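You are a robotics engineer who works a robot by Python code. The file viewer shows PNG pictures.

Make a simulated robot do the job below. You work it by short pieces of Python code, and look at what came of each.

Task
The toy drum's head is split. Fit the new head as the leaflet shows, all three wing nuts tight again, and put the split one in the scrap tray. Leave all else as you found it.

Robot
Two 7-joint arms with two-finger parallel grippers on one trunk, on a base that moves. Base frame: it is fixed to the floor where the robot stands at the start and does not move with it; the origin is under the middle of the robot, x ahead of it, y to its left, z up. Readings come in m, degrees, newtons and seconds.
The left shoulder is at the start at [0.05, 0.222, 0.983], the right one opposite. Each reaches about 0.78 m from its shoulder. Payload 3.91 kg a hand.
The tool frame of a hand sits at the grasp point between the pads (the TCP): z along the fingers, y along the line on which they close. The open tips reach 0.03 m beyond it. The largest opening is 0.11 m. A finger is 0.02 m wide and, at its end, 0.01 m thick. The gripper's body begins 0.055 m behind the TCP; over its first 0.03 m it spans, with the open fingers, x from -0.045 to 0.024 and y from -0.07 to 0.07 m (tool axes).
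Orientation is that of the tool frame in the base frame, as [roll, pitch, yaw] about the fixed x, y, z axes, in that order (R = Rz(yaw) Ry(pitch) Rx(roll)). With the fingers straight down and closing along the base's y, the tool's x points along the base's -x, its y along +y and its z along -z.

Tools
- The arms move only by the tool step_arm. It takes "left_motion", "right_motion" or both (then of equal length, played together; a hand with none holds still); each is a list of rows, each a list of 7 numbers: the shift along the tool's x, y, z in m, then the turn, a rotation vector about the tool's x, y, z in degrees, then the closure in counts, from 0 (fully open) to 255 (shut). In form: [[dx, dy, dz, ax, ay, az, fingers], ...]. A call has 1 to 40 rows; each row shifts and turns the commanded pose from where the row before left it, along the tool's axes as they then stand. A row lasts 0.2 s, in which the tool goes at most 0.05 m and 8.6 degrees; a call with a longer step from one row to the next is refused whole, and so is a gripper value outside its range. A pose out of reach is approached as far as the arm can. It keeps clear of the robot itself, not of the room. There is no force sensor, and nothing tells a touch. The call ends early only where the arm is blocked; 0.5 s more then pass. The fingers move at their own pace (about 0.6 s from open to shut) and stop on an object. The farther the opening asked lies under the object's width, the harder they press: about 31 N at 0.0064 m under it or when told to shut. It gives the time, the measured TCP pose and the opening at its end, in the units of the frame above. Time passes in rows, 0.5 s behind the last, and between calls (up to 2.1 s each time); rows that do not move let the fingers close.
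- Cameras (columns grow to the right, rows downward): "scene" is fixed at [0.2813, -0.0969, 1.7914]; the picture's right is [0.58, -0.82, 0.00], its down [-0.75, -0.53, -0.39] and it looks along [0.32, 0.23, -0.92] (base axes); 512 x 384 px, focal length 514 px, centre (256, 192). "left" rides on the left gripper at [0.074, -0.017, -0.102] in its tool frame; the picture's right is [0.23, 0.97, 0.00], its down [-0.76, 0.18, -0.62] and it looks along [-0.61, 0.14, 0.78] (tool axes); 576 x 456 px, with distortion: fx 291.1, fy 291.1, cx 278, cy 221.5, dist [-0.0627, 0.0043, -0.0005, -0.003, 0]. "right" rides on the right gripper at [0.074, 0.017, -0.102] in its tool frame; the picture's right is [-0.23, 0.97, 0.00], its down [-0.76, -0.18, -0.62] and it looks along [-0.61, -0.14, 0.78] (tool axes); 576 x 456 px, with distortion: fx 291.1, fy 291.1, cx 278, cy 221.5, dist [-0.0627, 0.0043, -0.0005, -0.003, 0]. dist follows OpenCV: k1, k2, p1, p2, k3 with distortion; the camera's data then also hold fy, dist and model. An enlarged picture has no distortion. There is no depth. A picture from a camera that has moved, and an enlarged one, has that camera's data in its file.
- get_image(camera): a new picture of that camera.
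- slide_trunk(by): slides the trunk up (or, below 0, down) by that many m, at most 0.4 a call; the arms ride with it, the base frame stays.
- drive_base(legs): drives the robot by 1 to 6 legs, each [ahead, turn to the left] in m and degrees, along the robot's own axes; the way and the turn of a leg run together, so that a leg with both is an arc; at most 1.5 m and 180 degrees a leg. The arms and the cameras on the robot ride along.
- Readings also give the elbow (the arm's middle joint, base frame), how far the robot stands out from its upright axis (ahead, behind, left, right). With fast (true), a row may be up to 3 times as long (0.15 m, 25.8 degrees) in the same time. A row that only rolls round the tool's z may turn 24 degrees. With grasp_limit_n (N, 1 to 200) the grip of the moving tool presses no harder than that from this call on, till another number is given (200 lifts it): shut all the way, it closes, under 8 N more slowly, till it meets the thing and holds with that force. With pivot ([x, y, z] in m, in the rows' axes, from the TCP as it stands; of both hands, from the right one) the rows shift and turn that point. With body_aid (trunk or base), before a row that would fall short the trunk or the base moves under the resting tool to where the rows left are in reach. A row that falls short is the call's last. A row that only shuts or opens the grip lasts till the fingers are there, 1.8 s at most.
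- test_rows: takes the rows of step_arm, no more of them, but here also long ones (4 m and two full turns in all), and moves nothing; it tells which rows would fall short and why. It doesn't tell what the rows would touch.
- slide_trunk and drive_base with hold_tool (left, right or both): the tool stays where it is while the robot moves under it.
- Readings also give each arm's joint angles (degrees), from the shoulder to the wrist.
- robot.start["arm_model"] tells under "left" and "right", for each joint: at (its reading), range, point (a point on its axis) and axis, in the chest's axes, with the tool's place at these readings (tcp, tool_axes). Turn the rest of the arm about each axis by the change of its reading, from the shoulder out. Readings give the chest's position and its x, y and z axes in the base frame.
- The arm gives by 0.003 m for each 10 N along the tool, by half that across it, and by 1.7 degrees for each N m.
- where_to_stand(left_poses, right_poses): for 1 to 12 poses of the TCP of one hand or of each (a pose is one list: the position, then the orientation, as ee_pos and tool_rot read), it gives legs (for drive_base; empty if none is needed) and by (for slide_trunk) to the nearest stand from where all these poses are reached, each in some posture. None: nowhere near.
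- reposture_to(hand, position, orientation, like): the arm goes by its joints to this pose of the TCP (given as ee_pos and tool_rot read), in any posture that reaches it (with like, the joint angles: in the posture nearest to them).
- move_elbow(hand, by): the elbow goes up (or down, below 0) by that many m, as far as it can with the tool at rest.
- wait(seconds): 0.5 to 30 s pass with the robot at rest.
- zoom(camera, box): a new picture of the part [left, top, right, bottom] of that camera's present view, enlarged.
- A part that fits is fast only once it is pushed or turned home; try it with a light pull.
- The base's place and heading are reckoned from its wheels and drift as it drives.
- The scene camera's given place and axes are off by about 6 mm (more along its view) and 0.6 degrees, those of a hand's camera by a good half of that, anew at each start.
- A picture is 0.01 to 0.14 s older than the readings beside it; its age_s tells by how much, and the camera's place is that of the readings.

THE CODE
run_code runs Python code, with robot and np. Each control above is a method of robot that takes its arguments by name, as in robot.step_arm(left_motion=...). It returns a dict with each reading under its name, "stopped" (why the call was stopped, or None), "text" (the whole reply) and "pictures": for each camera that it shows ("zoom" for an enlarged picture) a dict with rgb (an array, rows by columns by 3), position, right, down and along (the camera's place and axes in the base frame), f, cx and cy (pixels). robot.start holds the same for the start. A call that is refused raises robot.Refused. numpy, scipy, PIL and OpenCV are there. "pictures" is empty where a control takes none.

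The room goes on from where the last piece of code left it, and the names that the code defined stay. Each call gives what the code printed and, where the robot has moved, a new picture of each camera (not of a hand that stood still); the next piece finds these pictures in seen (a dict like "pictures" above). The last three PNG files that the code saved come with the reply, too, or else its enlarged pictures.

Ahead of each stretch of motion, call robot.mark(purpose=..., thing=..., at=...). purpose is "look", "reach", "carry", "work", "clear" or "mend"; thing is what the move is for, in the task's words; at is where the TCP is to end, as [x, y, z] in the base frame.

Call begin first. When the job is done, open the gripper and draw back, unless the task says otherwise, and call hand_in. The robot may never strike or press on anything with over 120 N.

Request:
begin()

```text
The code runs in /workdir/runs/start0.
t: 0.0
left_ee_pos: [0.4361, 0.0845, 1.1123]
left_tool_rot: [180.0, 0.0, 180.0]
left_finger_gap: 0.1101
left_joint angles: [130.0, 15.7, -90.7, 63.2, -58.1, 115.2, -125.4]
left_elbow: [0.2727, 0.2842, 1.1711]
right_ee_pos: [0.3686, -0.1655, 1.0868]
right_tool_rot: [-180.0, 0.0, -180.0]
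right_finger_gap: 0.1099
right_joint angles: [129.9, 37.4, -86.1, 91.7, -54.7, 115.2, -116.4]
right_elbow: [0.2387, -0.3852, 1.1454]
trunk travel left (down, up): [-0.225, 0.257]
robot x, y, heading: [0.0014, 0.0014, -0.1]
stands out: [0.484, 0.293, 0.346, 0.451]
chest position: [0.0, -0.0001, 0.9825]
chest axes: [[1.0, 0.0, 0.0], [0.0, 1.0, 0.0], [0.0, 0.0, 1.0]]
at 0 s; pictures: scene, right, left
```

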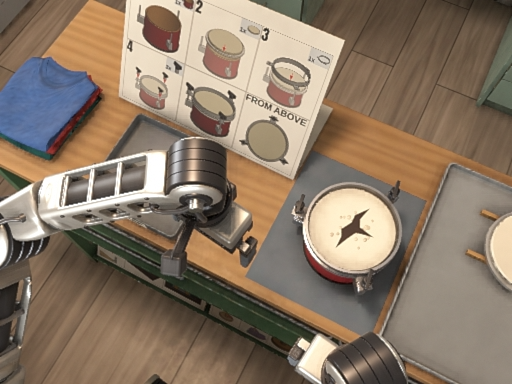

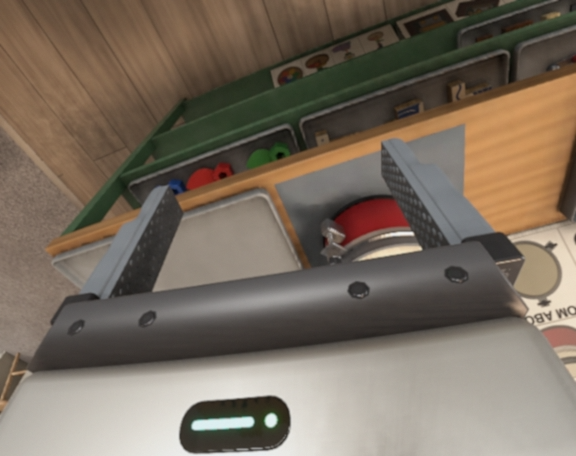

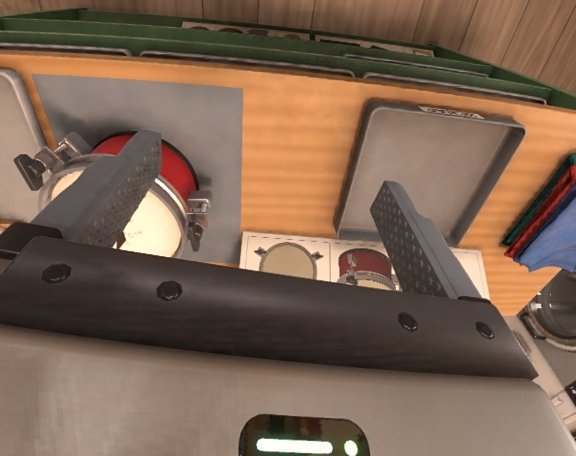

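```python
import numpy as np, cv2, json
from PIL import Image
print(robot.start.keys())
print({k:v for k,v in robot.start.items() if k not in ('pictures','text')})
r=robot.zoom(camera="scene", box=[110,0,350,180])
Image.fromarray(r['pictures']['zoom']['rgb']).save('z1.png')
print(r['pictures']['zoom']['rgb'].shape)
r=robot.zoom(camera="scene", box=[270,160,430,310])
Image.fromarray(r['pictures']['zoom']['rgb']).save('z2.png')
r=robot.zoom(camera="scene", box=[372,150,512,384])
Image.fromarray(r['pictures']['zoom']['rgb']).save('z3.png')
```

```text
dict_keys(['stopped', 'text', 't', 'left_ee_pos', 'left_tool_rot', 'left_finger_gap', 'left_joint angles', 'left_elbow', 'right_ee_pos', 'right_tool_rot', 'right_finger_gap', 'right_joint angles', 'right_elbow', 'trunk travel left (down, up)', 'robot x, y, heading', 'stands out', 'chest position', 'chest axes', 'pictures', 'arm_model'])
{'stopped': None, 't': 0.0, 'left_ee_pos': [0.4361, 0.0845, 1.1123], 'left_tool_rot': [180.0, 0.0, 180.0], 'left_finger_gap': 0.1101, 'left_joint angles': [130.0, 15.7, -90.7, 63.2, -58.1, 115.2, -125.4], 'left_elbow': [0.2727, 0.2842, 1.1711], 'right_ee_pos': [0.3686, -0.1655, 1.0868], 'right_tool_rot': [-180.0, 0.0, -180.0], 'right_finger_gap': 0.1099, 'right_joint angles': [129.9, 37.4, -86.1, 91.7, -54.7, 115.2, -116.4], 'right_elbow': [0.2387, -0.3852, 1.1454], 'trunk travel left (down, up)': [-0.225, 0.257], 'robot x, y, heading': [0.0014, 0.0014, -0.1], 'stands out': [0.484, 0.293, 0.346, 0.451], 'chest position': [0.0, -0.0001, 0.9825], 'chest axes': [[1.0, 0.0, 0.0], [0.0, 1.0, 0.0], [0.0, 0.0, 1.0]], 'arm_model': {'left': {'at': [130.0, 15.69, -90.75, 63.2, -58.09, 115.16, -125.44], 'range': [[-66.0, 170.0], [-23.0, 147.0], [-147.0, 147.0], [2.0, 144.0], [-164.0, 164.0], [-115.0, 115.0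], [-172.0, 172.0]], 'point': [[0.05, 0.1578, 0.0], [0.05, 0.2222, 0.0], [0.1158, 0.2464, 0.0552], [0.2738, 0.2835, 0.1874], [0.3334, 0.229, 0.2362], [0.4362, 0.0846, 0.3195], [0.4362, 0.0846, 0.2645]], 'axis': [[0.0, -1.0, 0.0], [-0.6427, 0.0, 0.7661], [-0.7375, -0.2704, -0.6188], [0.64, 0.0125, -0.7683], [-0.5249, 0.7373, -0.4252], [0.8147, 0.58, 0.0], [0.0, 0.0001, 1.0]], 'slides': [False, False, False, False, False, False, False], 'tcp': [0.4362, 0.0846, 0.1295], 'tool_axes': [[-1.0, -0.0001, 0.0], [-0.0001, 1.0, -0.0001], [0.0, -0.0001, -1.0]]}, 'right': {'at': [129.89, 37.36, -86.06, 91.72, -54.71, 115.16, -116.36], 'range': [[-66.0, 170.0], [-23.0, 147.0], [-147.0, 147.0], [2.0, 144.0], [-164.0, 164.0], [-115.0, 115.0], [-172.0, 172.0]], 'point': [[0.05, -0.1578, 0.0], [0.05, -0.2222, 0.0], [0.1044, -0.2764, 0.0455], [0.2399, -0.387, 0.1605], [0.2894, -0.3239, 0.2102], [0.3681, -0.1651, 0.2935], [0.3681, -0.1651, 0.2385]], 'axis': [[0.0, -1.0, 0.0], [0.6414, 0.0, -0.7672], [0.6098, -0.6068, 0.5098], [-0.6719, -0.0546, 0.7387], [0.4019, 0.8108, 0.4255], [-0.896, 0.4441, 0.0], [0.0001, 0.0003, -1.0]], 'slides': [False, False, False, False, False, False, False], 'tcp': [0.3681, -0.165, 0.1035], 'tool_axes': [[-1.0, 0.0001, -0.0001], [0.0001, 1.0, 0.0003], [0.0001, 0.0003, -1.0]]}}}
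(384, 512, 3)
at 0 s; pictures: z1.png, z2.png, z3.png
```

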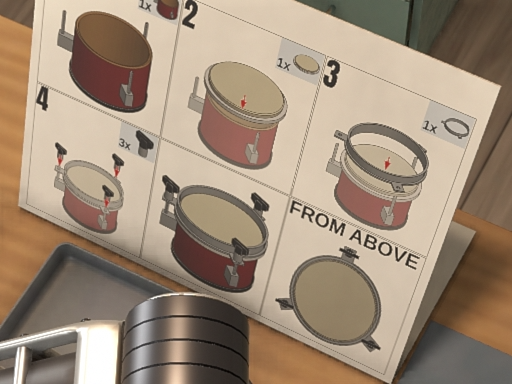

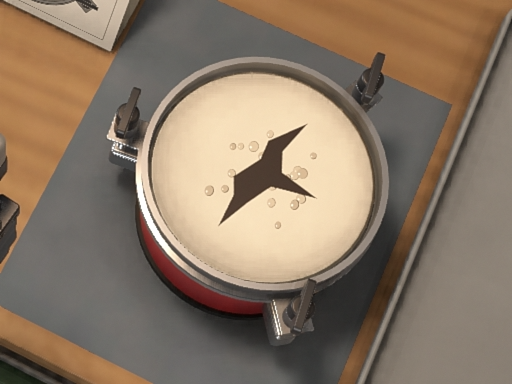

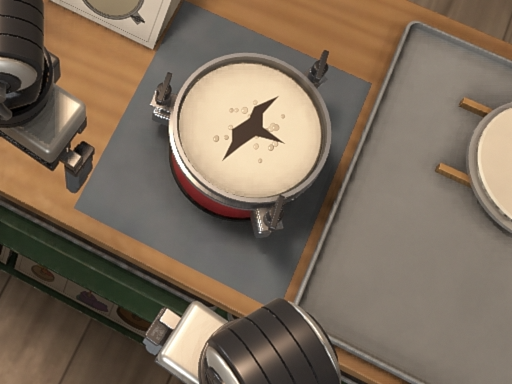

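```python
def Z(cam, box, name=None):
    r=robot.zoom(camera=cam, box=box)
    p=r['pictures']['zoom']
    if name: Image.fromarray(p['rgb']).save(name)
    return p
p=Z("scene",[118,0,258,105],'z1.png')
p=Z("scene",[225,20,345,110],'z2.png')
p=Z("scene",[118,55,258,160],'z3.png')
```

```text
at 0 s; pictures: z1.png, z2.png, z3.png
```

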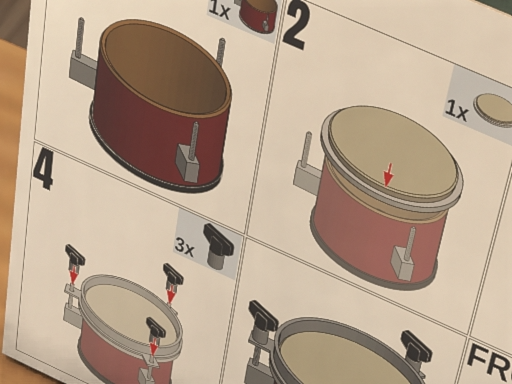

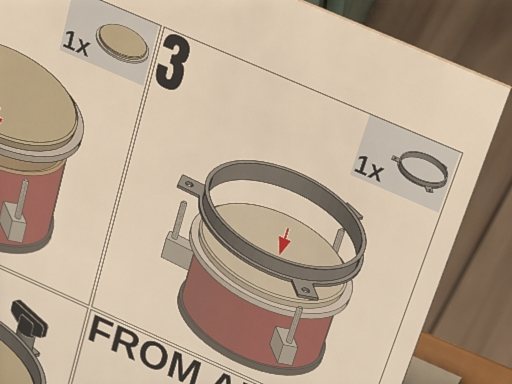

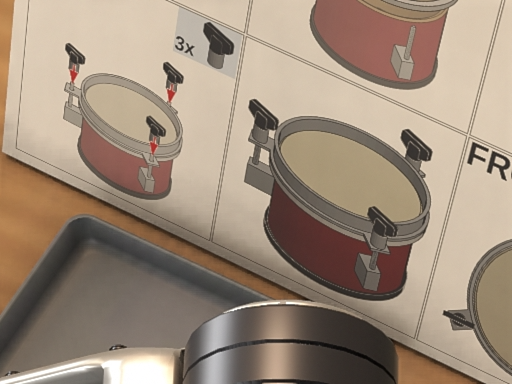

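```python
p=Z("scene",[235,95,325,175],'z1.png')
p=Z("left",[0,110,230,290],'z2.png')
p=Z("right",[290,180,430,290],'z3.png')
for k,v in robot.start['pictures'].items():
    print(k,{a:b for a,b in v.items() if a!='rgb'})
```

```text
scene {'position': array([ 0.2813, -0.0969,  1.7914]), 'right': array([ 0.5751, -0.8181,  0.    ]), 'down': array([-0.7521, -0.5288, -0.3933]), 'along': array([ 0.3218,  0.2262, -0.9194]), 'f': 514.5, 'cx': 256.0, 'cy': 192.0, 'age_s': 0.066}
right {'position': array([ 0.2956, -0.1483,  1.1894]), 'right': array([2.273e-01, 9.738e-01, 5.000e-04]), 'down': array([ 0.7619, -0.1781,  0.6226]), 'along': array([ 0.6065, -0.1411, -0.7824]), 'f': 291.1, 'cx': 278.0, 'cy': 221.5, 'fy': 291.1, 'dist': array([-0.0627,  0.0043, -0.0005, -0.003 ,  0.    ]), 'model': 'radial', 'age_s': 0.032}
left {'position': array([0.3636, 0.0665, 1.2139]), 'right': array([-0.228 ,  0.9736,  0.0012]), 'down': array([0.7616, 0.1775, 0.6232]), 'along': array([ 0.6066,  0.143 , -0.782 ]), 'f': 291.1, 'cx': 278.0, 'cy': 221.5, 'fy': 291.1, 'dist': array([-0.0627,  0.0043, -0.0005, -0.003 ,  0.    ]), 'model': 'radial', 'age_s': 0.024}
at 0 s; pictures: z1.png, z2.png, z3.png
```

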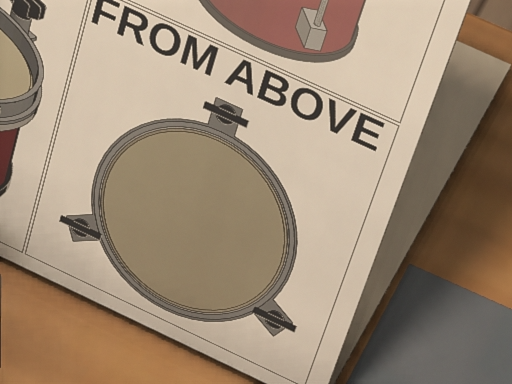

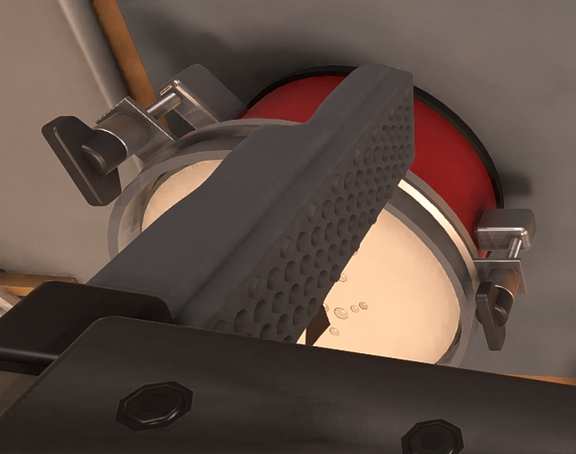

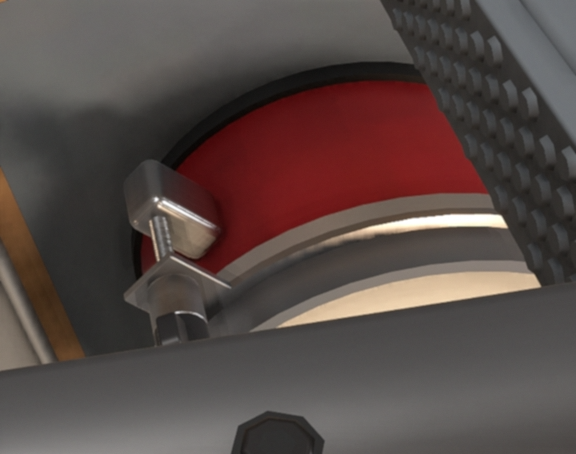

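```python
from scipy.spatial.transform import Rotation as Rot
from scipy.optimize import least_squares
def ray(p,u,v):
    if 'dist' in p and p.get('dist') is not None:
        K=np.array([[p['f'],0,p['cx']],[0,p.get('fy',p['f']),p['cy']],[0,0,1]])
        x,y=cv2.undistortPoints(np.array([[[u,v]]],float),K,np.array(p['dist'],float)).ravel()
    else:
        x=(u-p['cx'])/p['f']; y=(v-p['cy'])/p['f']
    d=np.array(p['right'])*x+np.array(p['down'])*y+np.array(p['along'])
    return np.array(p['position'],float), d/np.linalg.norm(d)
def onz(p,u,v,z):
    o,d=ray(p,u,v); return o+d*(z-o[2])/d[2]
def tri(*obs):
    A=np.zeros((3,3));b=np.zeros(3);rs=[]
    for p,u,v in obs:
        o,d=ray(p,u,v); M=np.eye(3)-np.outer(d,d); A+=M;b+=M@o; rs.append((o,M))
    X=np.linalg.solve(A,b)
    return X,[round(float(np.linalg.norm(M@(X-o))),4) for o,M in rs]
def proj(p,X):
    X=np.atleast_2d(np.array(X,float))-np.array(p['position'])
    z=X@np.array(p['along']); x=X@np.array(p['right'])/z; y=X@np.array(p['down'])/z
    if 'dist' in p and p.get('dist') is not None:
        k1,k2,p1,p2,k3=p['dist']; r2=x*x+y*y; s=1+k1*r2+k2*r2*r2+k3*r2**3
        x,y=x*s+2*p1*x*y+p2*(r2+2*x*x), y*s+p1*(r2+2*y*y)+2*p2*x*y
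    return np.stack([p['cx']+p['f']*x,p['cy']+p.get('fy',p['f'])*y],1)
np.set_printoptions(precision=4,suppress=True)
S0=robot.start['pictures']
sc,L0,R0=S0['scene'],S0['left'],S0['right']
print('mat near-left', tri((sc,247,274),(L0,243,88),(R0,465,125)))
print('mat near-right', tri((sc,372,333),(L0,32,74),(R0,275,184)))
pa=Z("scene",[274,180,334,240],'z1.png')
pb=Z("scene",[334,254,394,314],'z2.png')
pc=Z("scene",[364,164,424,224],'z3.png')
print({a:b for a,b in pa.items() if a!='rgb'})
```

```text
mat near-left (array([0.4632, 0.049 , 0.8491]), [0.0045, 0.0045, 0.0027])
mat near-right (array([ 0.4974, -0.196 ,  0.853 ]), [0.0093, 0.005, 0.0046])
{'position': array([ 0.2813, -0.0969,  1.7914]), 'right': array([ 0.5751, -0.8181,  0.    ]), 'down': array([-0.7521, -0.5288, -0.3933]), 'along': array([ 0.3218,  0.2262, -0.9194]), 'f': 3292.7, 'cx': -51.2, 'cy': 76.8, 'age_s': 0.066}
at 0 s; pictures: z1.png, z2.png, z3.png
```

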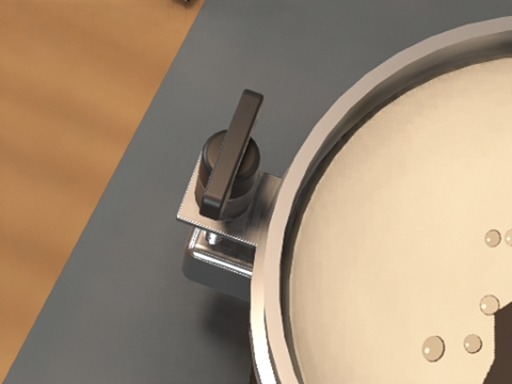

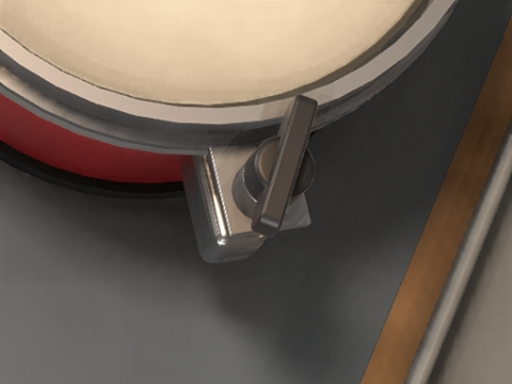

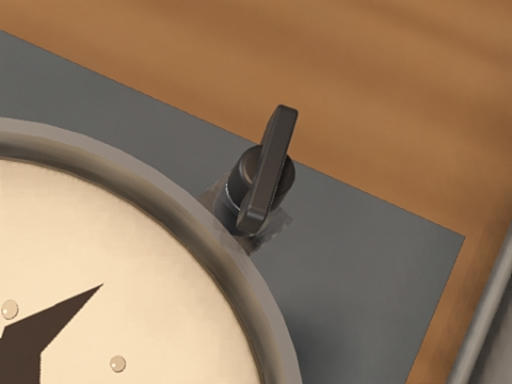

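```python
la=Z("left",[170,180,240,260],'z1.png')
lb=Z("left",[5,125,95,205],'z2.png')
lc=Z("left",[400,90,500,140],'z3.png')
```

```text
at 0 s; pictures: z1.png, z2.png, z3.png
```

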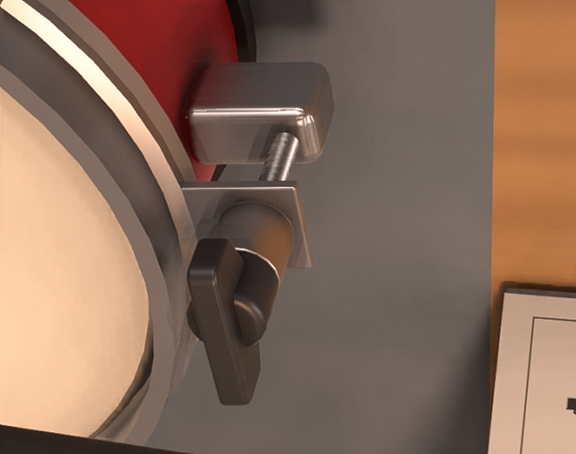

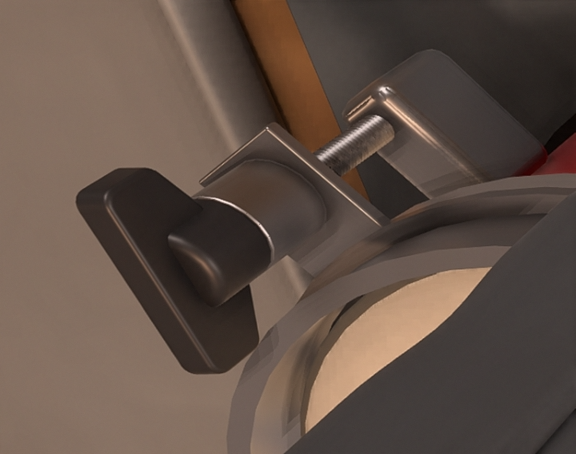

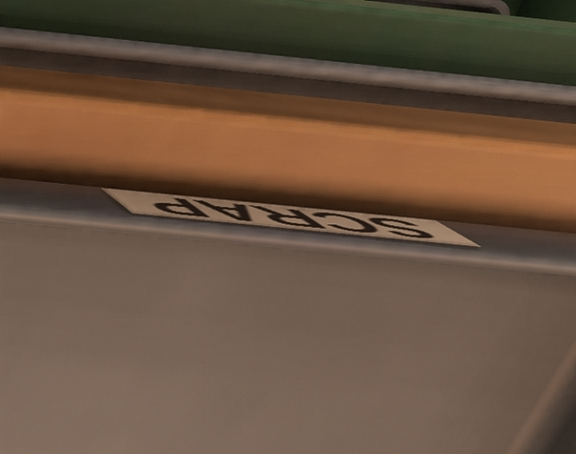

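```python
print('A near',tri((pa,211,205),(la,208,269)))
print('A far',tri((pa,254,93),(la,236,402)))
print('A ear outer near',tri((pa,178,217),(la,296,186)))
print('B near',tri((pb,265,224),(lb,92,196)))
print('B far',tri((pb,307,99),(lb,198,368)))
print('B ear', tri((pb,229,241),(lb,270,126)), tri((pb,311,225),(lb,201,182)))
def edge_overlay(p,pts,name,col=(0,255,0),rad=1):
    im=np.ascontiguousarray(p['rgb']).copy()
    for u,v in proj(p,pts):
        if np.isfinite(u) and abs(u)<5000 and abs(v)<5000: cv2.circle(im,(int(round(u)),int(round(v))),rad,col,-1)
    Image.fromarray(im).save(name)
pd=Z("scene",[290,170,420,300],'z1.png')
pe=Z("scene",[452,190,512,310],'z2.png')
```

```text
A near (array([0.5735, 0.0235, 0.9813]), [0.0016, 0.0016])
A far (array([0.6064, 0.0311, 0.9821]), [0.0021, 0.0021])
A ear outer near (array([0.5773, 0.0338, 0.9481]), [0.0018, 0.0018])
B near (array([ 0.526 , -0.1358,  0.9846]), [0.0008, 0.0008])
B far (array([ 0.5587, -0.1289,  0.9844]), [0.0016, 0.0016])
B ear (array([ 0.5284, -0.1319,  0.9485]), [0.0002, 0.0002]) (array([ 0.5438, -0.1473,  0.9483]), [0.0007, 0.0007])
at 0 s; pictures: z1.png, z2.png
```

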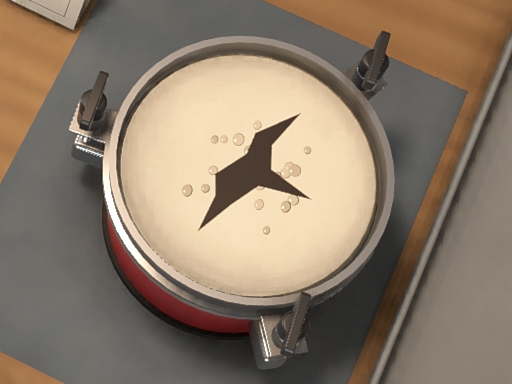

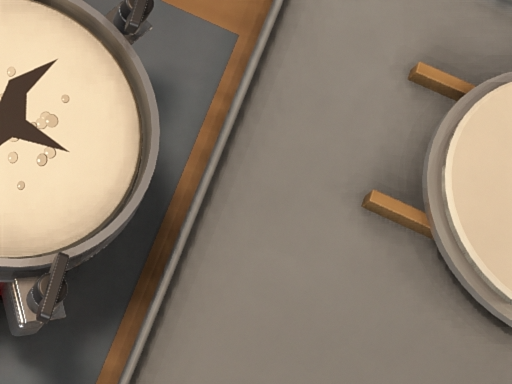

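```python
zt=0.983
def wing(p,a,b,z=zt):
    A=onz(p,*a,z);B=onz(p,*b,z);d=B-A
    return (A+B)/2, np.degrees(np.arctan2(d[1],d[0])), np.linalg.norm(d)
print(wing(pa,(211,205),(254,93)))
print(wing(pb,(265,224),(307,99)))
print(wing(pc,(252,219),(288,108)))
def fitcirc(P):
    P=np.array(P)[:,:2]
    A=np.c_[2*P,np.ones(len(P))];s=np.linalg.lstsq(A,(P**2).sum(1),rcond=None)[0]
    c=s[:2];r=np.sqrt(s[2]+c@c);return c,r,np.abs(np.linalg.norm(P-c,axis=1)-r).max()
W=[wing(pa,(211,205),(254,93))[0],wing(pb,(265,224),(307,99))[0],wing(pc,(252,219),(288,108))[0]]
print(fitcirc(W), [np.linalg.norm(W[i]-W[(i+1)%3]) for i in range(3)])
for z in (0.955,0.96,0.965,0.97):
    P=[onz(pa,*q,z) for q in [(500,17),(400,55),(330,110),(280,190),(252,300)]]+[onz(pb,*q,z) for q in [(60,85),(150,120),(230,123),(380,75),(440,20)]]+[onz(pc,*q,z) for q in [(10,119),(100,138),(200,202),(270,290),(300,370)]]
    print(z,fitcirc(P))
for nm,q in dict(mat_fl=(313,152),mat_fr=(425,201),tray_r_fl=(451,163),tray_r_nl=(380,338),scrap_fl=(138,115),leaf_l=(119,97),leaf_r=(293,179),leaf_back=(331,108)).items(): print(nm,onz(sc,*q,0.85))
print('sticks',onz(pe,413,74,0.865),onz(pe,368,199,0.865))
for z in (0.87,0.88):
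  P=[onz(pe,*q,z) for q in [(505,73),(470,92),(440,130),(423,185),(432,238),(462,287),(500,320)]]
  print(fitcirc(P))
print('scrap', [onz(L0,*q,0.87) for q in [(368,98),(526,122),(457,247),(334,236)]])
print('leaflet top',tri((sc,345,39),(sc,345,39)) if False else '')
```

```text
(array([0.5905, 0.0287, 0.983 ]), np.float64(13.794198693923335), np.float64(0.03427334945915857))
(array([ 0.544 , -0.1318,  0.983 ]), np.float64(12.449884753733059), np.float64(0.03420210963125874))
(array([ 0.7062, -0.0918,  0.983 ]), np.float64(13.07370263208452), np.float64(0.034923259104459356))
(array([ 0.6135, -0.065 ]), np.float64(0.09645193433854866), np.float64(2.275957200481571e-15)) [np.float64(0.16712761420552513), np.float64(0.16709281113441304), np.float64(0.1669583836459308)]
0.955 (array([ 0.618 , -0.0645]), np.float64(0.08307604169042843), np.float64(0.002628956602302765))
0.96 (array([ 0.616 , -0.0647]), np.float64(0.08257941303374365), np.float64(0.0026132406972187855))
0.965 (array([ 0.6139, -0.0649]), np.float64(0.08208278437705771), np.float64(0.0025975247921353473))
0.97 (array([ 0.6119, -0.0651]), np.float64(0.08158615572036988), np.float64(0.0025818088870541434))
mat_fl [0.7515 0.0902 0.85  ]
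mat_fr [ 0.787  -0.1495  0.85  ]
tray_r_fl [ 0.8921 -0.1536  0.85  ]
tray_r_nl [ 0.5068 -0.2074  0.85  ]
scrap_fl [0.6122 0.4424 0.85  ]
leaf_l [0.6232 0.5053 0.85  ]
leaf_r [0.6769 0.0902 0.85  ]
leaf_back [0.863  0.1159 0.85  ]
sticks [ 0.8185 -0.2488  0.865 ] [ 0.732  -0.2612  0.865 ]
(array([ 0.7931, -0.361 ]), np.float64(0.08648877978106817), np.float64(0.0018217977667360774))
(array([ 0.7876, -0.3581]), np.float64(0.08555011275501603), np.float64(0.0018020257050187366))
scrap [array([0.4308, 0.1889, 0.87  ]), array([0.4052, 0.3959, 0.87  ]), array([0.6154, 0.435 , 0.87  ]), array([0.6388, 0.2223, 0.87  ])]
leaflet top
at 0 s; pictures: none, as the robot has not moved
```

```python
pe2=Z("scene",[452,215,512,275],'z1.png')
pe3=Z("scene",[462,245,512,295],'z2.png')
ra=Z("right",[315,195,385,260],'z3.png')
yaw=180
try:
    print(robot.where_to_stand(left_poses=[[0.5905,0.0287,0.97,180,0,180],[0.52,0.31,0.9,180,0,180]], right_poses=[[0.706,-0.092,0.97,180,0,180],[0.544,-0.132,0.97,180,0,180],[0.544,-0.132,1.07,180,0,180],[0.706,-0.092,1.07,180,0,180]]))
    print(robot.where_to_stand(right_poses=[[0.706,-0.092,0.97,180,0,180],[0.79,-0.36,0.9,180,0,180]]))
except Exception as e: print(e)
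```

```text
{'stopped': None, 'text': 'legs: [[0.0, -26.6], [0.1677, 0.0], [0.0, 41.6]]\nby: 0.2', 'legs': [[0.0, -26.6], [0.1677, 0.0], [0.0, 41.6]], 'by': 0.2, 'pictures': {}}
{'stopped': None, 'text': 'legs: [[0.0, -45.0], [0.2121, 0.0], [0.0, 75.0]]\nby: 0.1', 'legs': [[0.0, -45.0], [0.2121, 0.0], [0.0, 75.0]], 'by': 0.1, 'pictures': {}}
at 0 s; pictures: scene, z1.png, z2.png, z3.png
```

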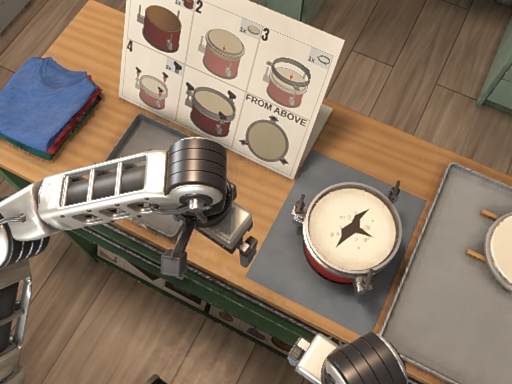

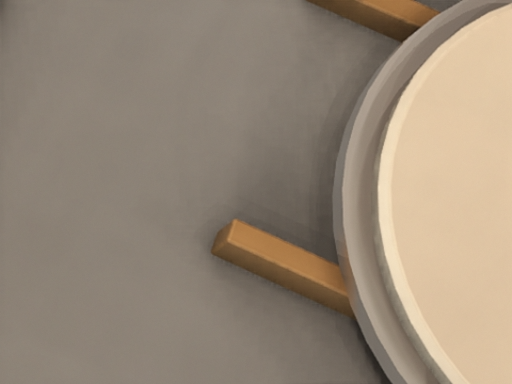

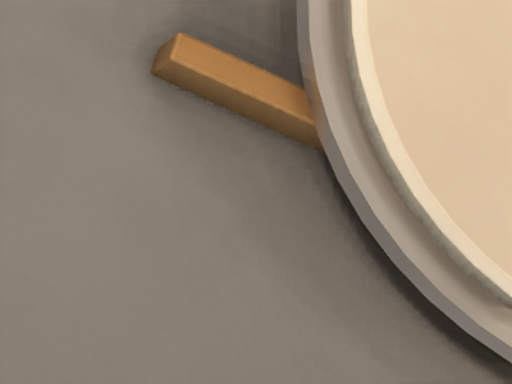

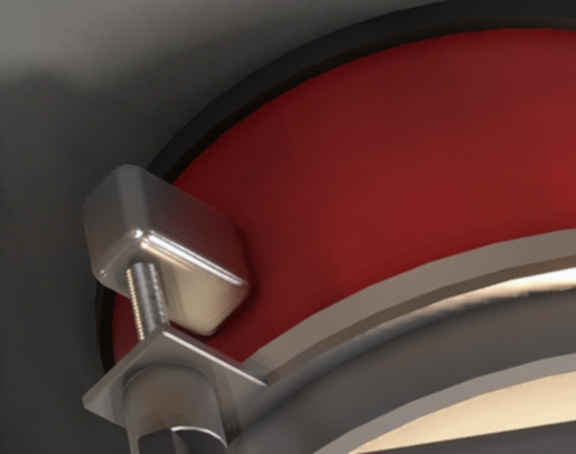

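```python
pf=Z("scene",[100,300,230,384],'z1.png')
pg=Z("scene",[0,130,260,384],'z2.png')
for z in (0,0.1,0.2,0.3): print(z,onz(sc,155,375,z))
# table edge
for q in [(0,167),(130,235),(360,343),(455,384)]: print('edge',onz(sc,*q,0.85))
for q in [(0,54),(288,65),(575,112)]: print('edgeL',onz(L0,*q,0.85))
for q in [(50,243),(288,158),(575,67)]: print('edgeR',onz(R0,*q,0.85))
print('tray R', [onz(R0,*q,0.865) for q in [(268,188),(55,258),(95,285)]])
AM=robot.start['arm_model']
def fk(hand,q):
    m=AM[hand]; R=np.eye(3); t=np.zeros(3); pts=[];axs=[]
    for i in range(7):
        a=np.array(m['axis'][i]);a=a/np.linalg.norm(a);p=np.array(m['point'][i])
        pts.append(R@p+t);axs.append(R@a)
        Ri=Rot.from_rotvec(a*np.radians(q[i]-m['at'][i])).as_matrix()
        t=R@(p-Ri@p)+t; R=R@Ri
    T=np.array(m['tool_axes']).T
    return R@np.array(m['tcp'])+t, R@T, np.array(pts),np.array(axs)
print(fk('right',AM['right']['at'])[:2])
print(robot.start['text'])
import time
```

```text
0 [0.1822 0.2391 0.    ]
0.1 [0.1877 0.2204 0.1   ]
0.2 [0.1933 0.2016 0.2   ]
0.3 [0.1988 0.1829 0.3   ]
edge [0.3568 0.5921 0.85  ]
edge [0.3981 0.2811 0.85  ]
edge [ 0.479  -0.1827  0.85  ]
edge [ 0.514  -0.3508  0.85  ]
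edgeL [ 0.478  -0.2343  0.85  ]
edgeL [0.4224 0.0927 0.85  ]
edgeL [0.3768 0.4745 0.85  ]
edgeR [ 0.5178 -0.5838  0.85  ]
edgeR [ 0.461  -0.1736  0.85  ]
edgeR [0.4191 0.168  0.85  ]
tray R [array([ 0.4897, -0.2068,  0.865 ]), array([ 0.5387, -0.5803,  0.865 ]), array([ 0.6137, -0.5553,  0.865 ])]
(array([ 0.3681, -0.165 ,  0.1035]), array([[-1.    ,  0.0001,  0.0001],
       [ 0.0001,  1.    ,  0.0003],
       [-0.0001,  0.0003, -1.    ]]))
t: 0.0
left_ee_pos: [0.4361, 0.0845, 1.1123]
left_tool_rot: [180.0, 0.0, 180.0]
left_finger_gap: 0.1101
left_joint angles: [130.0, 15.7, -90.7, 63.2, -58.1, 115.2, -125.4]
left_elbow: [0.2727, 0.2842, 1.1711]
right_ee_pos: [0.3686, -0.1655, 1.0868]
right_tool_rot: [-180.0, 0.0, -180.0]
right_finger_gap: 0.1099
right_joint angles: [129.9, 37.4, -86.1, 91.7, -54.7, 115.2, -116.4]
right_elbow: [0.2387, -0.3852, 1.1454]
trunk travel left (down, up): [-0.225, 0.257]
robot x, y, heading: [0.0014, 0.0014, -0.1]
stands out: [0.484, 0.293, 0.346, 0.451]
chest position: [0.0, -0.0001, 0.9825]
chest axes: [[1.0, 0.0, 0.0], [0.0, 1.0, 0.0], [0.0, 0.0, 1.0]]
at 0 s; pictures: z1.png, z2.png
```

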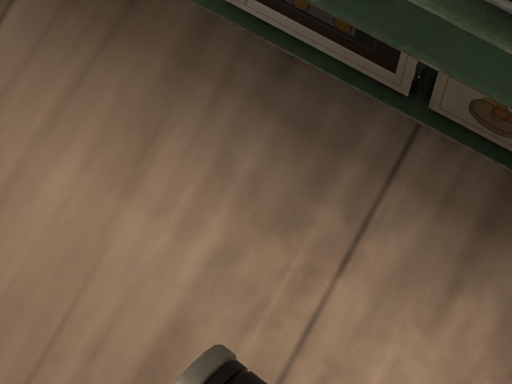

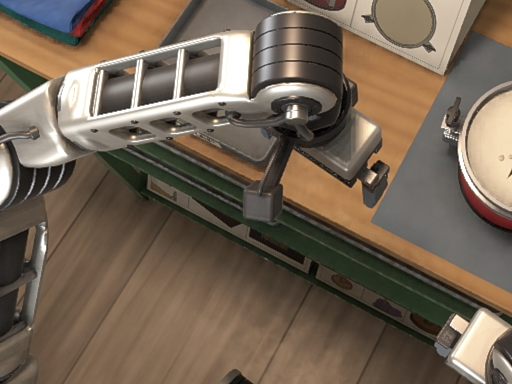

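```python
TH=np.radians(8.3); U=np.array([np.cos(TH),np.sin(TH),0]); V=np.array([-np.sin(TH),np.cos(TH),0]); Zz=np.array([0,0,1.])
def uv(P): return np.array([P@U,P@V,P[2]])
def xy(u,v,z): return u*U+v*V+z*Zz
for z in (0,0.05,0.1): print(z,uv(onz(pf,195,0,z)),uv(onz(pf,511,168,z)))
print(uv(np.array([0.461,-0.1736,0.85])),uv(np.array([0.3981,0.2811,0.85])))
for u in (0.6,0.7,0.75,0.8,0.85,0.9,1.0):
    a=xy(u,-0.07,0.95);b=xy(u,-0.23,0.95)
    r=robot.where_to_stand(left_poses=[[*a,180,0,98]],right_poses=[[*b,180,0,-82]])
    if r['legs'] is None: print(u,None); continue
    x=y=h=0
    for d,t in r['legs']:
        if abs(t)<1e-6: x+=d*np.cos(h);y+=d*np.sin(h)
        else: h+=np.radians(t)
    print(u,r['legs'],r['by'],uv(np.array([x,y,0])),np.degrees(h))
```

```text
0 [0.4577 0.3801 0.    ] [0.4556 0.06   0.    ]
0.05 [0.4523 0.3656 0.05  ] [0.4502 0.0546 0.05  ]
0.1 [0.4469 0.3512 0.1   ] [0.4449 0.0491 0.1   ]
[ 0.4311 -0.2383  0.85  ] [0.4345 0.2207 0.85  ]
0.6 [[0.0, -26.6], [0.1677, 0.0], [0.0, 26.6]] 0.1 [ 0.1375 -0.0959  0.    ] 0.0
0.7 [[0.0, -26.6], [0.1677, 0.0], [0.0, 26.6]] 0.1 [ 0.1375 -0.0959  0.    ] 0.0
0.75 [[0.0, 3.6], [1.2023, 0.0], [0.0, 11.4]] 0.2 [ 1.1983 -0.0985  0.    ] 15.000000000000002
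0.8 [[0.0, 3.6], [1.2023, 0.0], [0.0, 11.4]] 0.2 [ 1.1983 -0.0985  0.    ] 15.000000000000002
0.85 [[0.0, 3.6], [1.2023, 0.0], [0.0, -3.6]] 0.2 [ 1.1983 -0.0985  0.    ] 0.0
0.9 [[0.0, 3.6], [1.2023, 0.0], [0.0, -3.6]] 0.2 [ 1.1983 -0.0985  0.    ] 0.0
1.0 [[0.0, 7.1], [1.2093, 0.0], [0.0, -7.1]] 0.2 [ 1.209  -0.0253  0.    ] 0.0
at 0 s; pictures: scene
```

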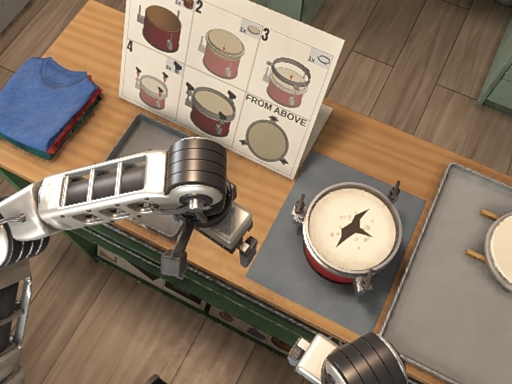

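```python
def on_axis(p,u,v,c):
    # closest z of ray to vertical line through c, and lateral distance
    o,d=ray(p,u,v); t=((np.array(c[:2])-o[:2])@d[:2])/(d[:2]@d[:2]); P=o+t*d
    return P[2], np.linalg.norm(P[:2]-c[:2])
def on_plane(p,u,v,P0,n):
    o,d=ray(p,u,v); n=np.array(n,float); return o+d*((np.array(P0)-o)@n)/(d@n)
cB=(onz(lb,92,196,0.9835)+onz(lb,198,368,0.9835))/2; print(cB)
w=np.array([np.cos(np.radians(13)),np.sin(np.radians(13)),0]); wn=np.array([-w[1],w[0],0])
for nm,q in dict(top1=(108,196),top2=(212,368),bot1=(160,172),bot2=(258,345),hubtopL=(168,237),hubtopR=(217,305)).items():
    P=on_plane(lb,*q,cB+wn*0.003,wn); print(nm,(P-cB)@w,P[2])
for nm,q in dict(ringL=(193,200),ringR=(273,260),baseL=(245,160),baseR=(327,218),studL=(318,152),studR=(337,175),stud0L=(372,116),stud0R=(392,137)).items(): print(nm,on_axis(lb,*q,cB))
cA=(onz(la,208,269,0.9835)+onz(la,236,402,0.9835))/2; print(cA)
DC=np.array([0.6135,-0.065,0]); rA=np.array([np.cos(np.radians(103.8)),np.sin(np.radians(103.8)),0]); tA=np.array([-rA[1],rA[0],0])
for nm,q in dict(stud0L=(274,138),stud0R=(299,144),baseL=(218,222),baseR=(293,235),ringL=(205,262),ringR=(281,280)).items(): print(nm,on_axis(la,*q,cA))
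for nm,q in dict(lugtop_no=(312,112),lugtop_ni=(192,109),lugtop_fo=(318,160),lugtop_fi=(197,163)).items():
    P=onz(la,*q,0.922); print(nm,(P-cA)@rA,(P-cA)@tA)
for nm,q in dict(lugbot_no=(325,65),lugbot_ni=(205,63),lugtop_no=(312,112)).items():
    P=on_plane(la,*q,cA+tA*0.01,tA); print(nm,(P-cA)@rA,P[2])
for nm,q in dict(no=(296,186),ni=(183,186),fo=(311,267)).items():
    P=onz(la,*q,0.9485); print(nm,(P-cA)@rA,(P-cA)@tA)
```

```text
[ 0.5419 -0.1335  0.9835]
top1 -0.016330060112112597 0.9836581934764161
top2 0.015723260017776106 0.9843221688418841
bot1 -0.015288907048276927 0.9725576940518764
bot2 0.01760686055183828 0.9735807833268076
hubtopL -0.006087844841431478 0.9779481030754097
hubtopR 0.00766947430353554 0.9766397499114683
ringL (np.float64(0.9633984851309811), np.float64(0.006437438089904913))
ringR (np.float64(0.9621482832510966), np.float64(0.007742499907665677))
baseL (np.float64(0.948522469781825), np.float64(0.007184933352746922))
baseR (np.float64(0.9459572384619843), np.float64(0.007510542102510646))
studL (np.float64(0.9346559813561313), np.float64(0.001904714856110493))
studR (np.float64(0.9358166581148274), np.float64(0.0028770313784155753))
stud0L (np.float64(0.9174515189223587), np.float64(0.0017775806634471958))
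stud0R (np.float64(0.9179538611099176), np.float64(0.0030472329074847006))
[0.5869 0.0262 0.9835]
stud0L (np.float64(0.9199302525498387), np.float64(0.003200359926929556))
stud0R (np.float64(0.9191263161115739), np.float64(0.002236747623597271))
baseL (np.float64(0.9524783515499471), np.float64(0.008096894948906188))
baseR (np.float64(0.9491998307035205), np.float64(0.00678101630543589))
ringL (np.float64(0.9650252215533532), np.float64(0.007767459718575912))
ringR (np.float64(0.9634529863029756), np.float64(0.007145254732932806))
lugtop_no 0.0070962692227799695 0.009496991064956294
lugtop_ni -0.01848250250104756 0.010570103986831602
lugtop_fo 0.006396391289826105 -0.00320042802410172
lugtop_fi -0.020303232211134115 -0.003701374232210656
lugbot_no 0.006787641978172031 0.9041689177464369
lugbot_ni -0.020318954054541254 0.9028528143996106
lugtop_no 0.007313253068062793 0.9227425815121084
no 0.008749383904420715 0.009489678333107711
ni -0.014058594708126985 0.009756929074382453
fo 0.008398947661803059 -0.011749476086814896
at 0 s; pictures: none, as the robot has not moved
```

```python
def legs_end(legs):
    x=y=h=0
    for d,t in legs:
        if abs(t)<1e-6: x+=d*np.cos(h);y+=d*np.sin(h)
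        else: h+=np.radians(t)
    return x,y,np.degrees(h)
t0=time.time()
for u,v in [(0.71,-0.15),(0.73,-0.15),(0.73,-0.3),(0.73,-0.47),(0.75,-0.47),(0.77,-0.47),(0.79,-0.6),(0.76,-0.3)]:
    a=xy(u,v+0.09,0.89);b=xy(u,v-0.09,0.89)
    r=robot.where_to_stand(left_poses=[[*a,180,0,98]],right_poses=[[*b,180,0,-82]])
    if r['legs'] is None: print(u,v,None); continue
    x,y,h=legs_end(r['legs'])
    print(u,v,r['by'],uv(np.array([x,y,0])),round(h-8.3,1))
print(time.time()-t0)
print('leaflet top R',uv(on_plane(sc,345,39,xy(0,-0.008,0),V)))
```

```text
0.71 -0.15 None
0.73 -0.15 None
0.73 -0.3 None
0.73 -0.47 0.1 [ 0.6121 -0.9989  0.    ] 51.7
0.75 -0.47 0.1 [ 0.6121 -0.9989  0.    ] 51.7
0.77 -0.47 0.1 [ 0.6121 -0.9989  0.    ] 51.7
0.79 -0.6 0.0 [ 0.6121 -0.9989  0.    ] 51.7
0.76 -0.3 None
3.343655824661255
leaflet top R [ 0.8555 -0.008   1.0866]
at 0 s; pictures: scene
```

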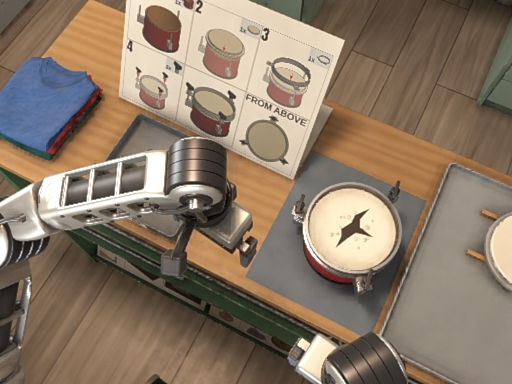

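```python
LIM={h:np.array(AM[h]['range']) for h in AM if h in('left','right')}
_AX={h:np.array([np.array(a)/np.linalg.norm(a) for a in AM[h]['axis']]) for h in LIM}
_PT={h:np.array(AM[h]['point']) for h in LIM}
_AT={h:np.array(AM[h]['at']) for h in LIM}
def rodr(a,t):
    K=np.array([[0,-a[2],a[1]],[a[2],0,-a[0]],[-a[1],a[0],0]]); return np.eye(3)+np.sin(t)*K+(1-np.cos(t))*K@K
def fk(hand,q):
    R=np.eye(3); t=np.zeros(3); pts=[];axs=[]
    for i in range(7):
        a=_AX[hand][i];p=_PT[hand][i]
        pts.append(R@p+t);axs.append(R@a)
        Ri=rodr(a,np.radians(q[i]-_AT[hand][i]))
        t=R@(p-Ri@p)+t; R=R@Ri
    return R@np.array(AM[hand]['tcp'])+t, R@np.array(AM[hand]['tool_axes']).T, np.array(pts),np.array(axs)
def ik(hand,p,R,q0,it=60,margin=2):
    q=np.array(q0,float); lo=LIM[hand][:,0]+margin; hi=LIM[hand][:,1]-margin
    q=np.clip(q,lo,hi)
    for k in range(it):
        pc,Rc,pts,axs=fk(hand,q)
        e=np.r_[p-pc,0.2*Rot.from_matrix(R@Rc.T).as_rotvec()]
        if np.linalg.norm(e)<2e-4: break
        J=np.vstack([np.cross(axs,pc-pts).T,0.2*axs.T])
        free=np.ones(7,bool)
        for _ in range(3):
            Jf=J*free
            dq=np.degrees(Jf.T@np.linalg.solve(Jf@Jf.T+1e-4*np.eye(6),e))
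            bad=((q>=hi)&(dq>0))|((q<=lo)&(dq<0))
            if not bad.any(): break
            free&=~bad
        m=np.abs(dq).max()
        if m>15: dq*=15/m
        q=np.clip(q+dq,lo,hi)
    return q,np.linalg.norm(e)
def Rz(d): return Rot.from_euler('z',d,degrees=True).as_matrix()
def to_chest(p,R,base):
    # base=(x,y,heading,chest z)
    B=Rz(base[2]); return B.T@(np.array(p)-np.array([base[0],base[1],base[3]])), B.T@R
def tool_R(xdir,zdir):
    z=np.array(zdir,float);z/=np.linalg.norm(z);x=np.array(xdir,float);x=x-z*(x@z);x/=np.linalg.norm(x)
    return np.c_[x,np.cross(z,x),z]
def dirv(a): return np.array([np.cos(np.radians(a)),np.sin(np.radians(a)),0])
def down(xang,lean=0):
    # tool x points along heading xang; lean>0: the wrist leans toward +x (fingers point to -x side)
    d=dirv(xang); return tool_R(d,-Zz*np.cos(np.radians(lean))-d*np.sin(np.radians(lean)))
def bpose(u,v,h,z): P=xy(u,v,0); return (P[0],P[1],h+8.3,z)
for h in ('left','right'):
    q=_AT[h].copy(); 
    for e in (2,10,20,30,40):
        q[3]=e; _,_,pts,_=fk(h,q); print(h,e,np.linalg.norm(pts[5]-pts[1]))
def reach(hand,p,R,base,q0=None):
    pc,Rc=to_chest(p,R,base); best=None
    for s in ([q0] if q0 is not None else [])+[_AT[hand],np.r_[_AT[hand][:6],0],np.r_[_AT[hand][:6],120],[70,30,-60,60,-60,70,0],[60,10,-20,60,-10,80,0]]:
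        q,e=ik(hand,pc,Rc,s)
        if e<5e-4: return q.round(0),0
        if best is None or e<best[1]: best=(q.round(0),round(e,3))
    return best
HN=np.array([0.79,-0.36,0.89]);SCR=np.array([0.522,0.31,0.885]);DR=np.array([0.6135,-0.065,0.965])
for v0 in (-0.2,-0.25,-0.3):
  for hd in (-15,-25,-35):
    for lean in (15,35):
      b=bpose(0.15,v0,hd,1.05); a=b[2]
      print(v0,hd,lean,reach('left',HN+dirv(a+90)*(0.085+0.03*np.sin(np.radians(lean))),down(a+90,lean),b),reach('right',HN+dirv(a-90)*(0.085+0.03*np.sin(np.radians(lean))),down(a-90,lean),b))
```

```text
left 2 0.5862801003423651
left 10 0.586923607172836
left 20 0.5837089286556921
left 30 0.5760530655728731
left 40 0.5640143321161291
right 2 0.5862737036045479
right 10 0.5869171853320072
right 20 0.5837025346550632
right 30 0.5760467652721407
right 40 0.5640081913603441
-0.2 -15 15 (array([  94.,   -9., -101.,   20.,  -65.,   81.,  117.]), np.float64(0.02)) (array([  97.,   14., -112.,   24.,  -53.,   86.,   97.]), 0)
-0.2 -15 35 (array([ 89., -11., -82.,   4., -64.,  82., 101.]), np.float64(0.005)) (array([  91.,   13., -108.,    8.,  -37.,   92.,   84.]), np.float64(0.001))
-0.2 -25 15 (array([  92.,   -7., -113.,    4.,  -52.,   89.,   98.]), np.float64(0.008)) (array([ 92.,  -7., -89.,   4., -76.,  89.,  99.]), np.float64(0.008))
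-0.2 -25 35 (array([ 90.,   3., -97.,   8., -48.,  86.,  94.]), np.float64(0.002)) (array([  91.,    3., -108.,    8.,  -37.,   85.,   93.]), np.float64(0.002))
-0.2 -35 15 (array([  97.,   14., -114.,   24.,  -52.,   85.,   97.]), 0) (array([ 92.,  -9., -89.,  19., -77.,  83., 118.]), np.float64(0.02))
-0.2 -35 35 (array([  91.,   13., -107.,    8.,  -38.,   92.,   84.]), np.float64(0.001)) (array([ 89., -11., -82.,   4., -64.,  82., 101.]), np.float64(0.005))
-0.25 -15 15 (array([  96.,   -7., -114.,   17.,  -50.,   83.,  111.]), 0) (array([ 100.,   15., -114.,   37.,  -53.,   80.,  107.]), 0)
-0.25 -15 35 (array([  95.,    9., -108.,   34.,  -40.,   72.,  107.]), 0) (array([  95.,   22., -110.,   36.,  -38.,   78.,   97.]), 0)
-0.25 -25 15 (array([ 100.,   12., -115.,   35.,  -51.,   80.,  108.]), 0) (array([  97.,   -3., -114.,   22.,  -51.,   82.,  111.]), 0)
-0.25 -25 35 (array([  95.,   20., -108.,   36.,  -39.,   77.,   98.]), 0) (array([  95.,   10., -110.,   34.,  -37.,   72.,  105.]), 0)
-0.25 -35 15 (array([ 102.,   28., -116.,   45.,  -53.,   80.,  102.]), 0) (array([ 94., -14., -99.,  19., -66.,  81., 122.]), np.float64(0.01))
-0.25 -35 35 (array([  96.,   31., -110.,   36.,  -38.,   83.,   89.]), 0) (array([  95.,   -2., -111.,   31.,  -37.,   67.,  113.]), 0)
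-0.3 -15 15 (array([ 101.,    8., -116.,   41.,  -51.,   76.,  116.]), 0) (array([ 101.,   13., -115.,   44.,  -52.,   77.,  115.]), 0)
-0.3 -15 35 (array([  97.,   19., -109.,   46.,  -39.,   70.,  107.]), 0) (array([  98.,   22., -111.,   46.,  -38.,   71.,  104.]), 0)
-0.3 -25 15 (array([ 103.,   23., -117.,   50.,  -53.,   77.,  109.]), 0) (array([  99.,   -3., -115.,   32.,  -50.,   77.,  120.]), 0)
-0.3 -25 35 (array([  97.,   30., -110.,   47.,  -39.,   76.,   98.]), 0) (array([  98.,   10., -112.,   45.,  -37.,   65.,  112.]), 0)
-0.3 -35 15 (array([ 105.,   37., -118.,   56.,  -55.,   79.,  102.]), 0) (array([ 93., -21., -90.,  13., -77.,  83., 124.]), np.float64(0.003))
-0.3 -35 35 (array([  98.,   41., -112.,   47.,  -39.,   82.,   89.]), 0) (array([  98.,   -2., -113.,   42.,  -37.,   60.,  120.]), 0)
at 0 s; pictures: none, as the robot has not moved
```

```python
t0=time.time(); seen_st=set()
for v in (-0.6,-0.45,-0.3,-0.15,0.0,0.2,0.4):
  for u in (0.62,0.66,0.68,0.70,0.72):
    a=xy(u,v+0.2,1.2);b=xy(u,v-0.2,1.2)
    r=robot.where_to_stand(left_poses=[[*a,180,0,98]],right_poses=[[*b,180,0,-82]])
    if r['legs'] is None: continue
    x,y,h=legs_end(r['legs']); s=uv(np.array([x,y,0]))
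    key=(round(s[0],3),round(s[1],3),round(h-8.3,1))
    if key not in seen_st: seen_st.add(key); print(u,v,r['by'],key)
print(time.time()-t0)
```

```text
0.62 -0.6 0.2 (np.float64(0.125), np.float64(-0.7), np.float64(-8.3))
0.66 -0.6 0.2 (np.float64(0.539), np.float64(-0.988), np.float64(21.7))
0.72 -0.6 0.2 (np.float64(0.539), np.float64(-0.988), np.float64(6.7))
0.62 -0.45 0.2 (np.float64(0.105), np.float64(-0.318), np.float64(-8.3))
0.62 -0.3 0.2 (np.float64(0.116), np.float64(-0.244), np.float64(-8.3))
0.62 -0.15 0.2 (np.float64(0.138), np.float64(-0.096), np.float64(-8.3))
0.62 0.0 0.2 (np.float64(0.138), np.float64(-0.096), np.float64(6.7))
0.62 0.2 0.2 (np.float64(0.107), np.float64(0.212), np.float64(-8.3))
0.62 0.4 0.2 (np.float64(0.139), np.float64(0.434), np.float64(-8.3))
13.843774795532227
at 0 s; pictures: scene
```

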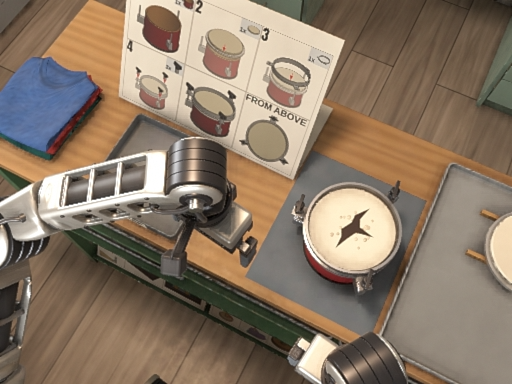

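```python
def side(ang,tilt):
    # hand comes from heading ang (as seen from the target), fingers point inward and down by tilt, camera on top
    d=dirv(ang); return tool_R(Zz,-d*np.cos(np.radians(tilt))-Zz*np.sin(np.radians(tilt)))
NA,NB,NC=[np.array([w[0],w[1],1.0]) for w in W]
for hd,cz in ((10,1.12),(10,1.16),(15,1.14)):
    b=bpose(0.128,-0.2,hd,cz); print('---',hd,cz)
    for nm,P in dict(A=NA,B=NB,C=NC,Bup=NB+[0,0,.05],tr1=xy(0.5,-0.32,0.9),tr3=xy(0.62,-0.32,0.9),hoop=xy(0.565,-0.62,0.895)).items():
        print(nm,reach('right',P,down(193),b))
    print('lug',reach('left',np.r_[NA[:2],0.915]+dirv(103.8)*0.023,side(103.8,12),b))
    print('headL',reach('left',DR+dirv(103.8)*0.09,down(103.8,5),b),'headR',reach('right',DR-dirv(103.8)*0.09,down(283.8,5),b))
for cz in (1.08,1.12,1.14):
    b=bpose(0.128,-0.2,44.5,cz); a=b[2]; S=xy(0.556,0.222,0.885)
    print('scrap',cz,reach('left',S+dirv(a+90)*0.092,down(a+90,5),b),reach('right',S-dirv(a+90)*0.092,down(a-90,5),b))
print('cam housing',[onz(sc,*q,1.235)-np.array(robot.start['left_ee_pos']) for q in [(163,252),(187,256),(181,277),(161,272)]])
print('table back',uv(onz(sc,345,97,0.85)),uv(onz(sc,511,172,0.85)))
```

```text
--- 10 1.12
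A (array([ 106.,   -2., -100.,   64.,  -71.,   87., -110.]), 0)
B (array([ 111.,   30., -100.,  110.,  -73.,   85.,  -97.]), 0)
C (array([ 103.,   15.,  -99.,   62.,  -76.,   91., -129.]), 0)
Bup (array([115.,  29., -97., 106., -67.,  90., -99.]), 0)
tr1 (array([ 100.,   53., -108.,  126.,  -91.,   79., -102.]), 0)
tr3 (array([  97.,   44., -105.,   98.,  -87.,   80., -122.]), 0)
hoop (array([ 101.,   90., -108.,  100.,  -91.,   83., -165.]), 0)
lug (array([  68.,   44.,  -88.,   79.,  -17.,   57., -101.]), 0)
headL (array([ 117.,   16., -123.,   86.,  -57.,   66.,  141.]), 0) headR (array([ 118.,   30., -122.,   96.,  -64.,   68.,  149.]), 0)
--- 10 1.16
A (array([ 102.,   -2., -102.,   65.,  -74.,   84., -109.]), 0)
B (array([ 107.,   30., -103.,  111.,  -78.,   81.,  -96.]), 0)
C (array([  99.,   16., -101.,   64.,  -78.,   87., -128.]), 0)
Bup (array([112.,  30., -99., 109., -72.,  86., -98.]), 0)
tr1 (array([  95.,   51., -111.,  125.,  -97.,   74., -101.]), 0)
tr3 (array([  93.,   43., -107.,   96.,  -90.,   75., -122.]), 0)
hoop (array([  97.,   88., -111.,   98.,  -92.,   76., -165.]), 0)
lug (array([  64.,   42.,  -88.,   74.,  -17.,   58., -106.]), 0)
headL (array([ 113.,   16., -125.,   86.,  -60.,   62.,  142.]), 0) headR (array([ 113.,   30., -123.,   96.,  -68.,   64.,  150.]), 0)
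--- 15 1.14
A (array([ 104.,    6., -102.,   72.,  -73.,   85., -105.]), 0)
B (array([ 109.,   37., -102.,  115.,  -76.,   83.,  -94.]), 0)
C (array([ 102.,   25., -101.,   71.,  -78.,   88., -124.]), 0)
Bup (array([114.,  36., -99., 113., -70.,  88., -95.]), 0)
tr1 (array([  98.,   60., -110.,  130.,  -96.,   77.,  -99.]), 0)
tr3 (array([  95.,   52., -106.,  102.,  -89.,   77., -120.]), 0)
hoop (array([ 103.,   98., -112.,  102.,  -94.,   82., -166.]), 0)
lug (array([  67.,   35.,  -87.,   70.,  -19.,   60., -102.]), 0)
headL (array([ 114.,    9., -122.,   80.,  -56.,   65.,  137.]), 0) headR (array([ 117.,   38., -124.,  102.,  -69.,   67.,  153.]), 0)
scrap 1.08 (array([  99.,    6., -120.,   41.,  -57.,   77.,  119.]), 0) (array([  99.,    6., -117.,   41.,  -60.,   78.,  120.]), 0)
scrap 1.12 (array([  95.,    5., -120.,   40.,  -59.,   73.,  118.]), 0) (array([  94.,    6., -117.,   40.,  -62.,   74.,  119.]), 0)
scrap 1.14 (array([  93.,    5., -120.,   38.,  -59.,   72.,  118.]), 0) (array([  92.,    5., -117.,   38.,  -63.,   73.,  118.]), 0)
cam housing [array([-0.0798, -0.0013,  0.1227]), array([-0.068 , -0.0262,  0.1227]), array([-0.0905, -0.0355,  0.1227]), array([-0.0988, -0.014 ,  0.1227])]
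table back [ 0.9099 -0.0258  0.85  ] [ 0.8959 -0.3956  0.85  ]
at 0 s; pictures: none, as the robot has not moved
```

```python
LOG=[]
def show(r):
    print({k:v for k,v in r.items() if k not in ('pictures','text')})
robot.mark(purpose="reach",thing="toy drum",at=[0.56,-0.22,1.22])
r=robot.slide_trunk(by=0.14); 
r=robot.drive_base(legs=[[0,-49.5],[0.236,0],[0,68.5]])
show(r); last=r
print(r['pictures'].keys())
```

```text
{'stopped': None, 't': 9.4, 'left_ee_pos': [0.5379, 0.0443, 1.2522], 'left_tool_rot': [180.0, 0.1, -160.6], 'left_finger_gap': 0.1101, 'left_joint angles': [130.0, 15.5, -90.4, 62.7, -58.3, 115.6, -125.6], 'left_elbow': [0.3192, 0.1773, 1.3071], 'right_ee_pos': [0.5569, -0.2125, 1.226], 'right_tool_rot': [-180.0, -0.1, -160.6], 'right_finger_gap': 0.1099, 'right_joint angles': [130.0, 37.1, -85.9, 91.2, -54.7, 115.5, -116.4], 'right_elbow': [0.511, -0.4658, 1.2815], 'trunk travel left (down, up)': [-0.363, 0.12], 'robot x, y, heading': [0.159, -0.1795, 19.3], 'stands out': [0.484, 0.293, 0.345, 0.45], 'chest position': [0.1553, -0.18, 1.1212], 'chest axes': [[0.9431, 0.3325, 0.0], [-0.3325, 0.9431, 0.0001], [0.0, -0.0001, 1.0]]}
dict_keys([])
at 9 s; pictures: scene, right, left
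```

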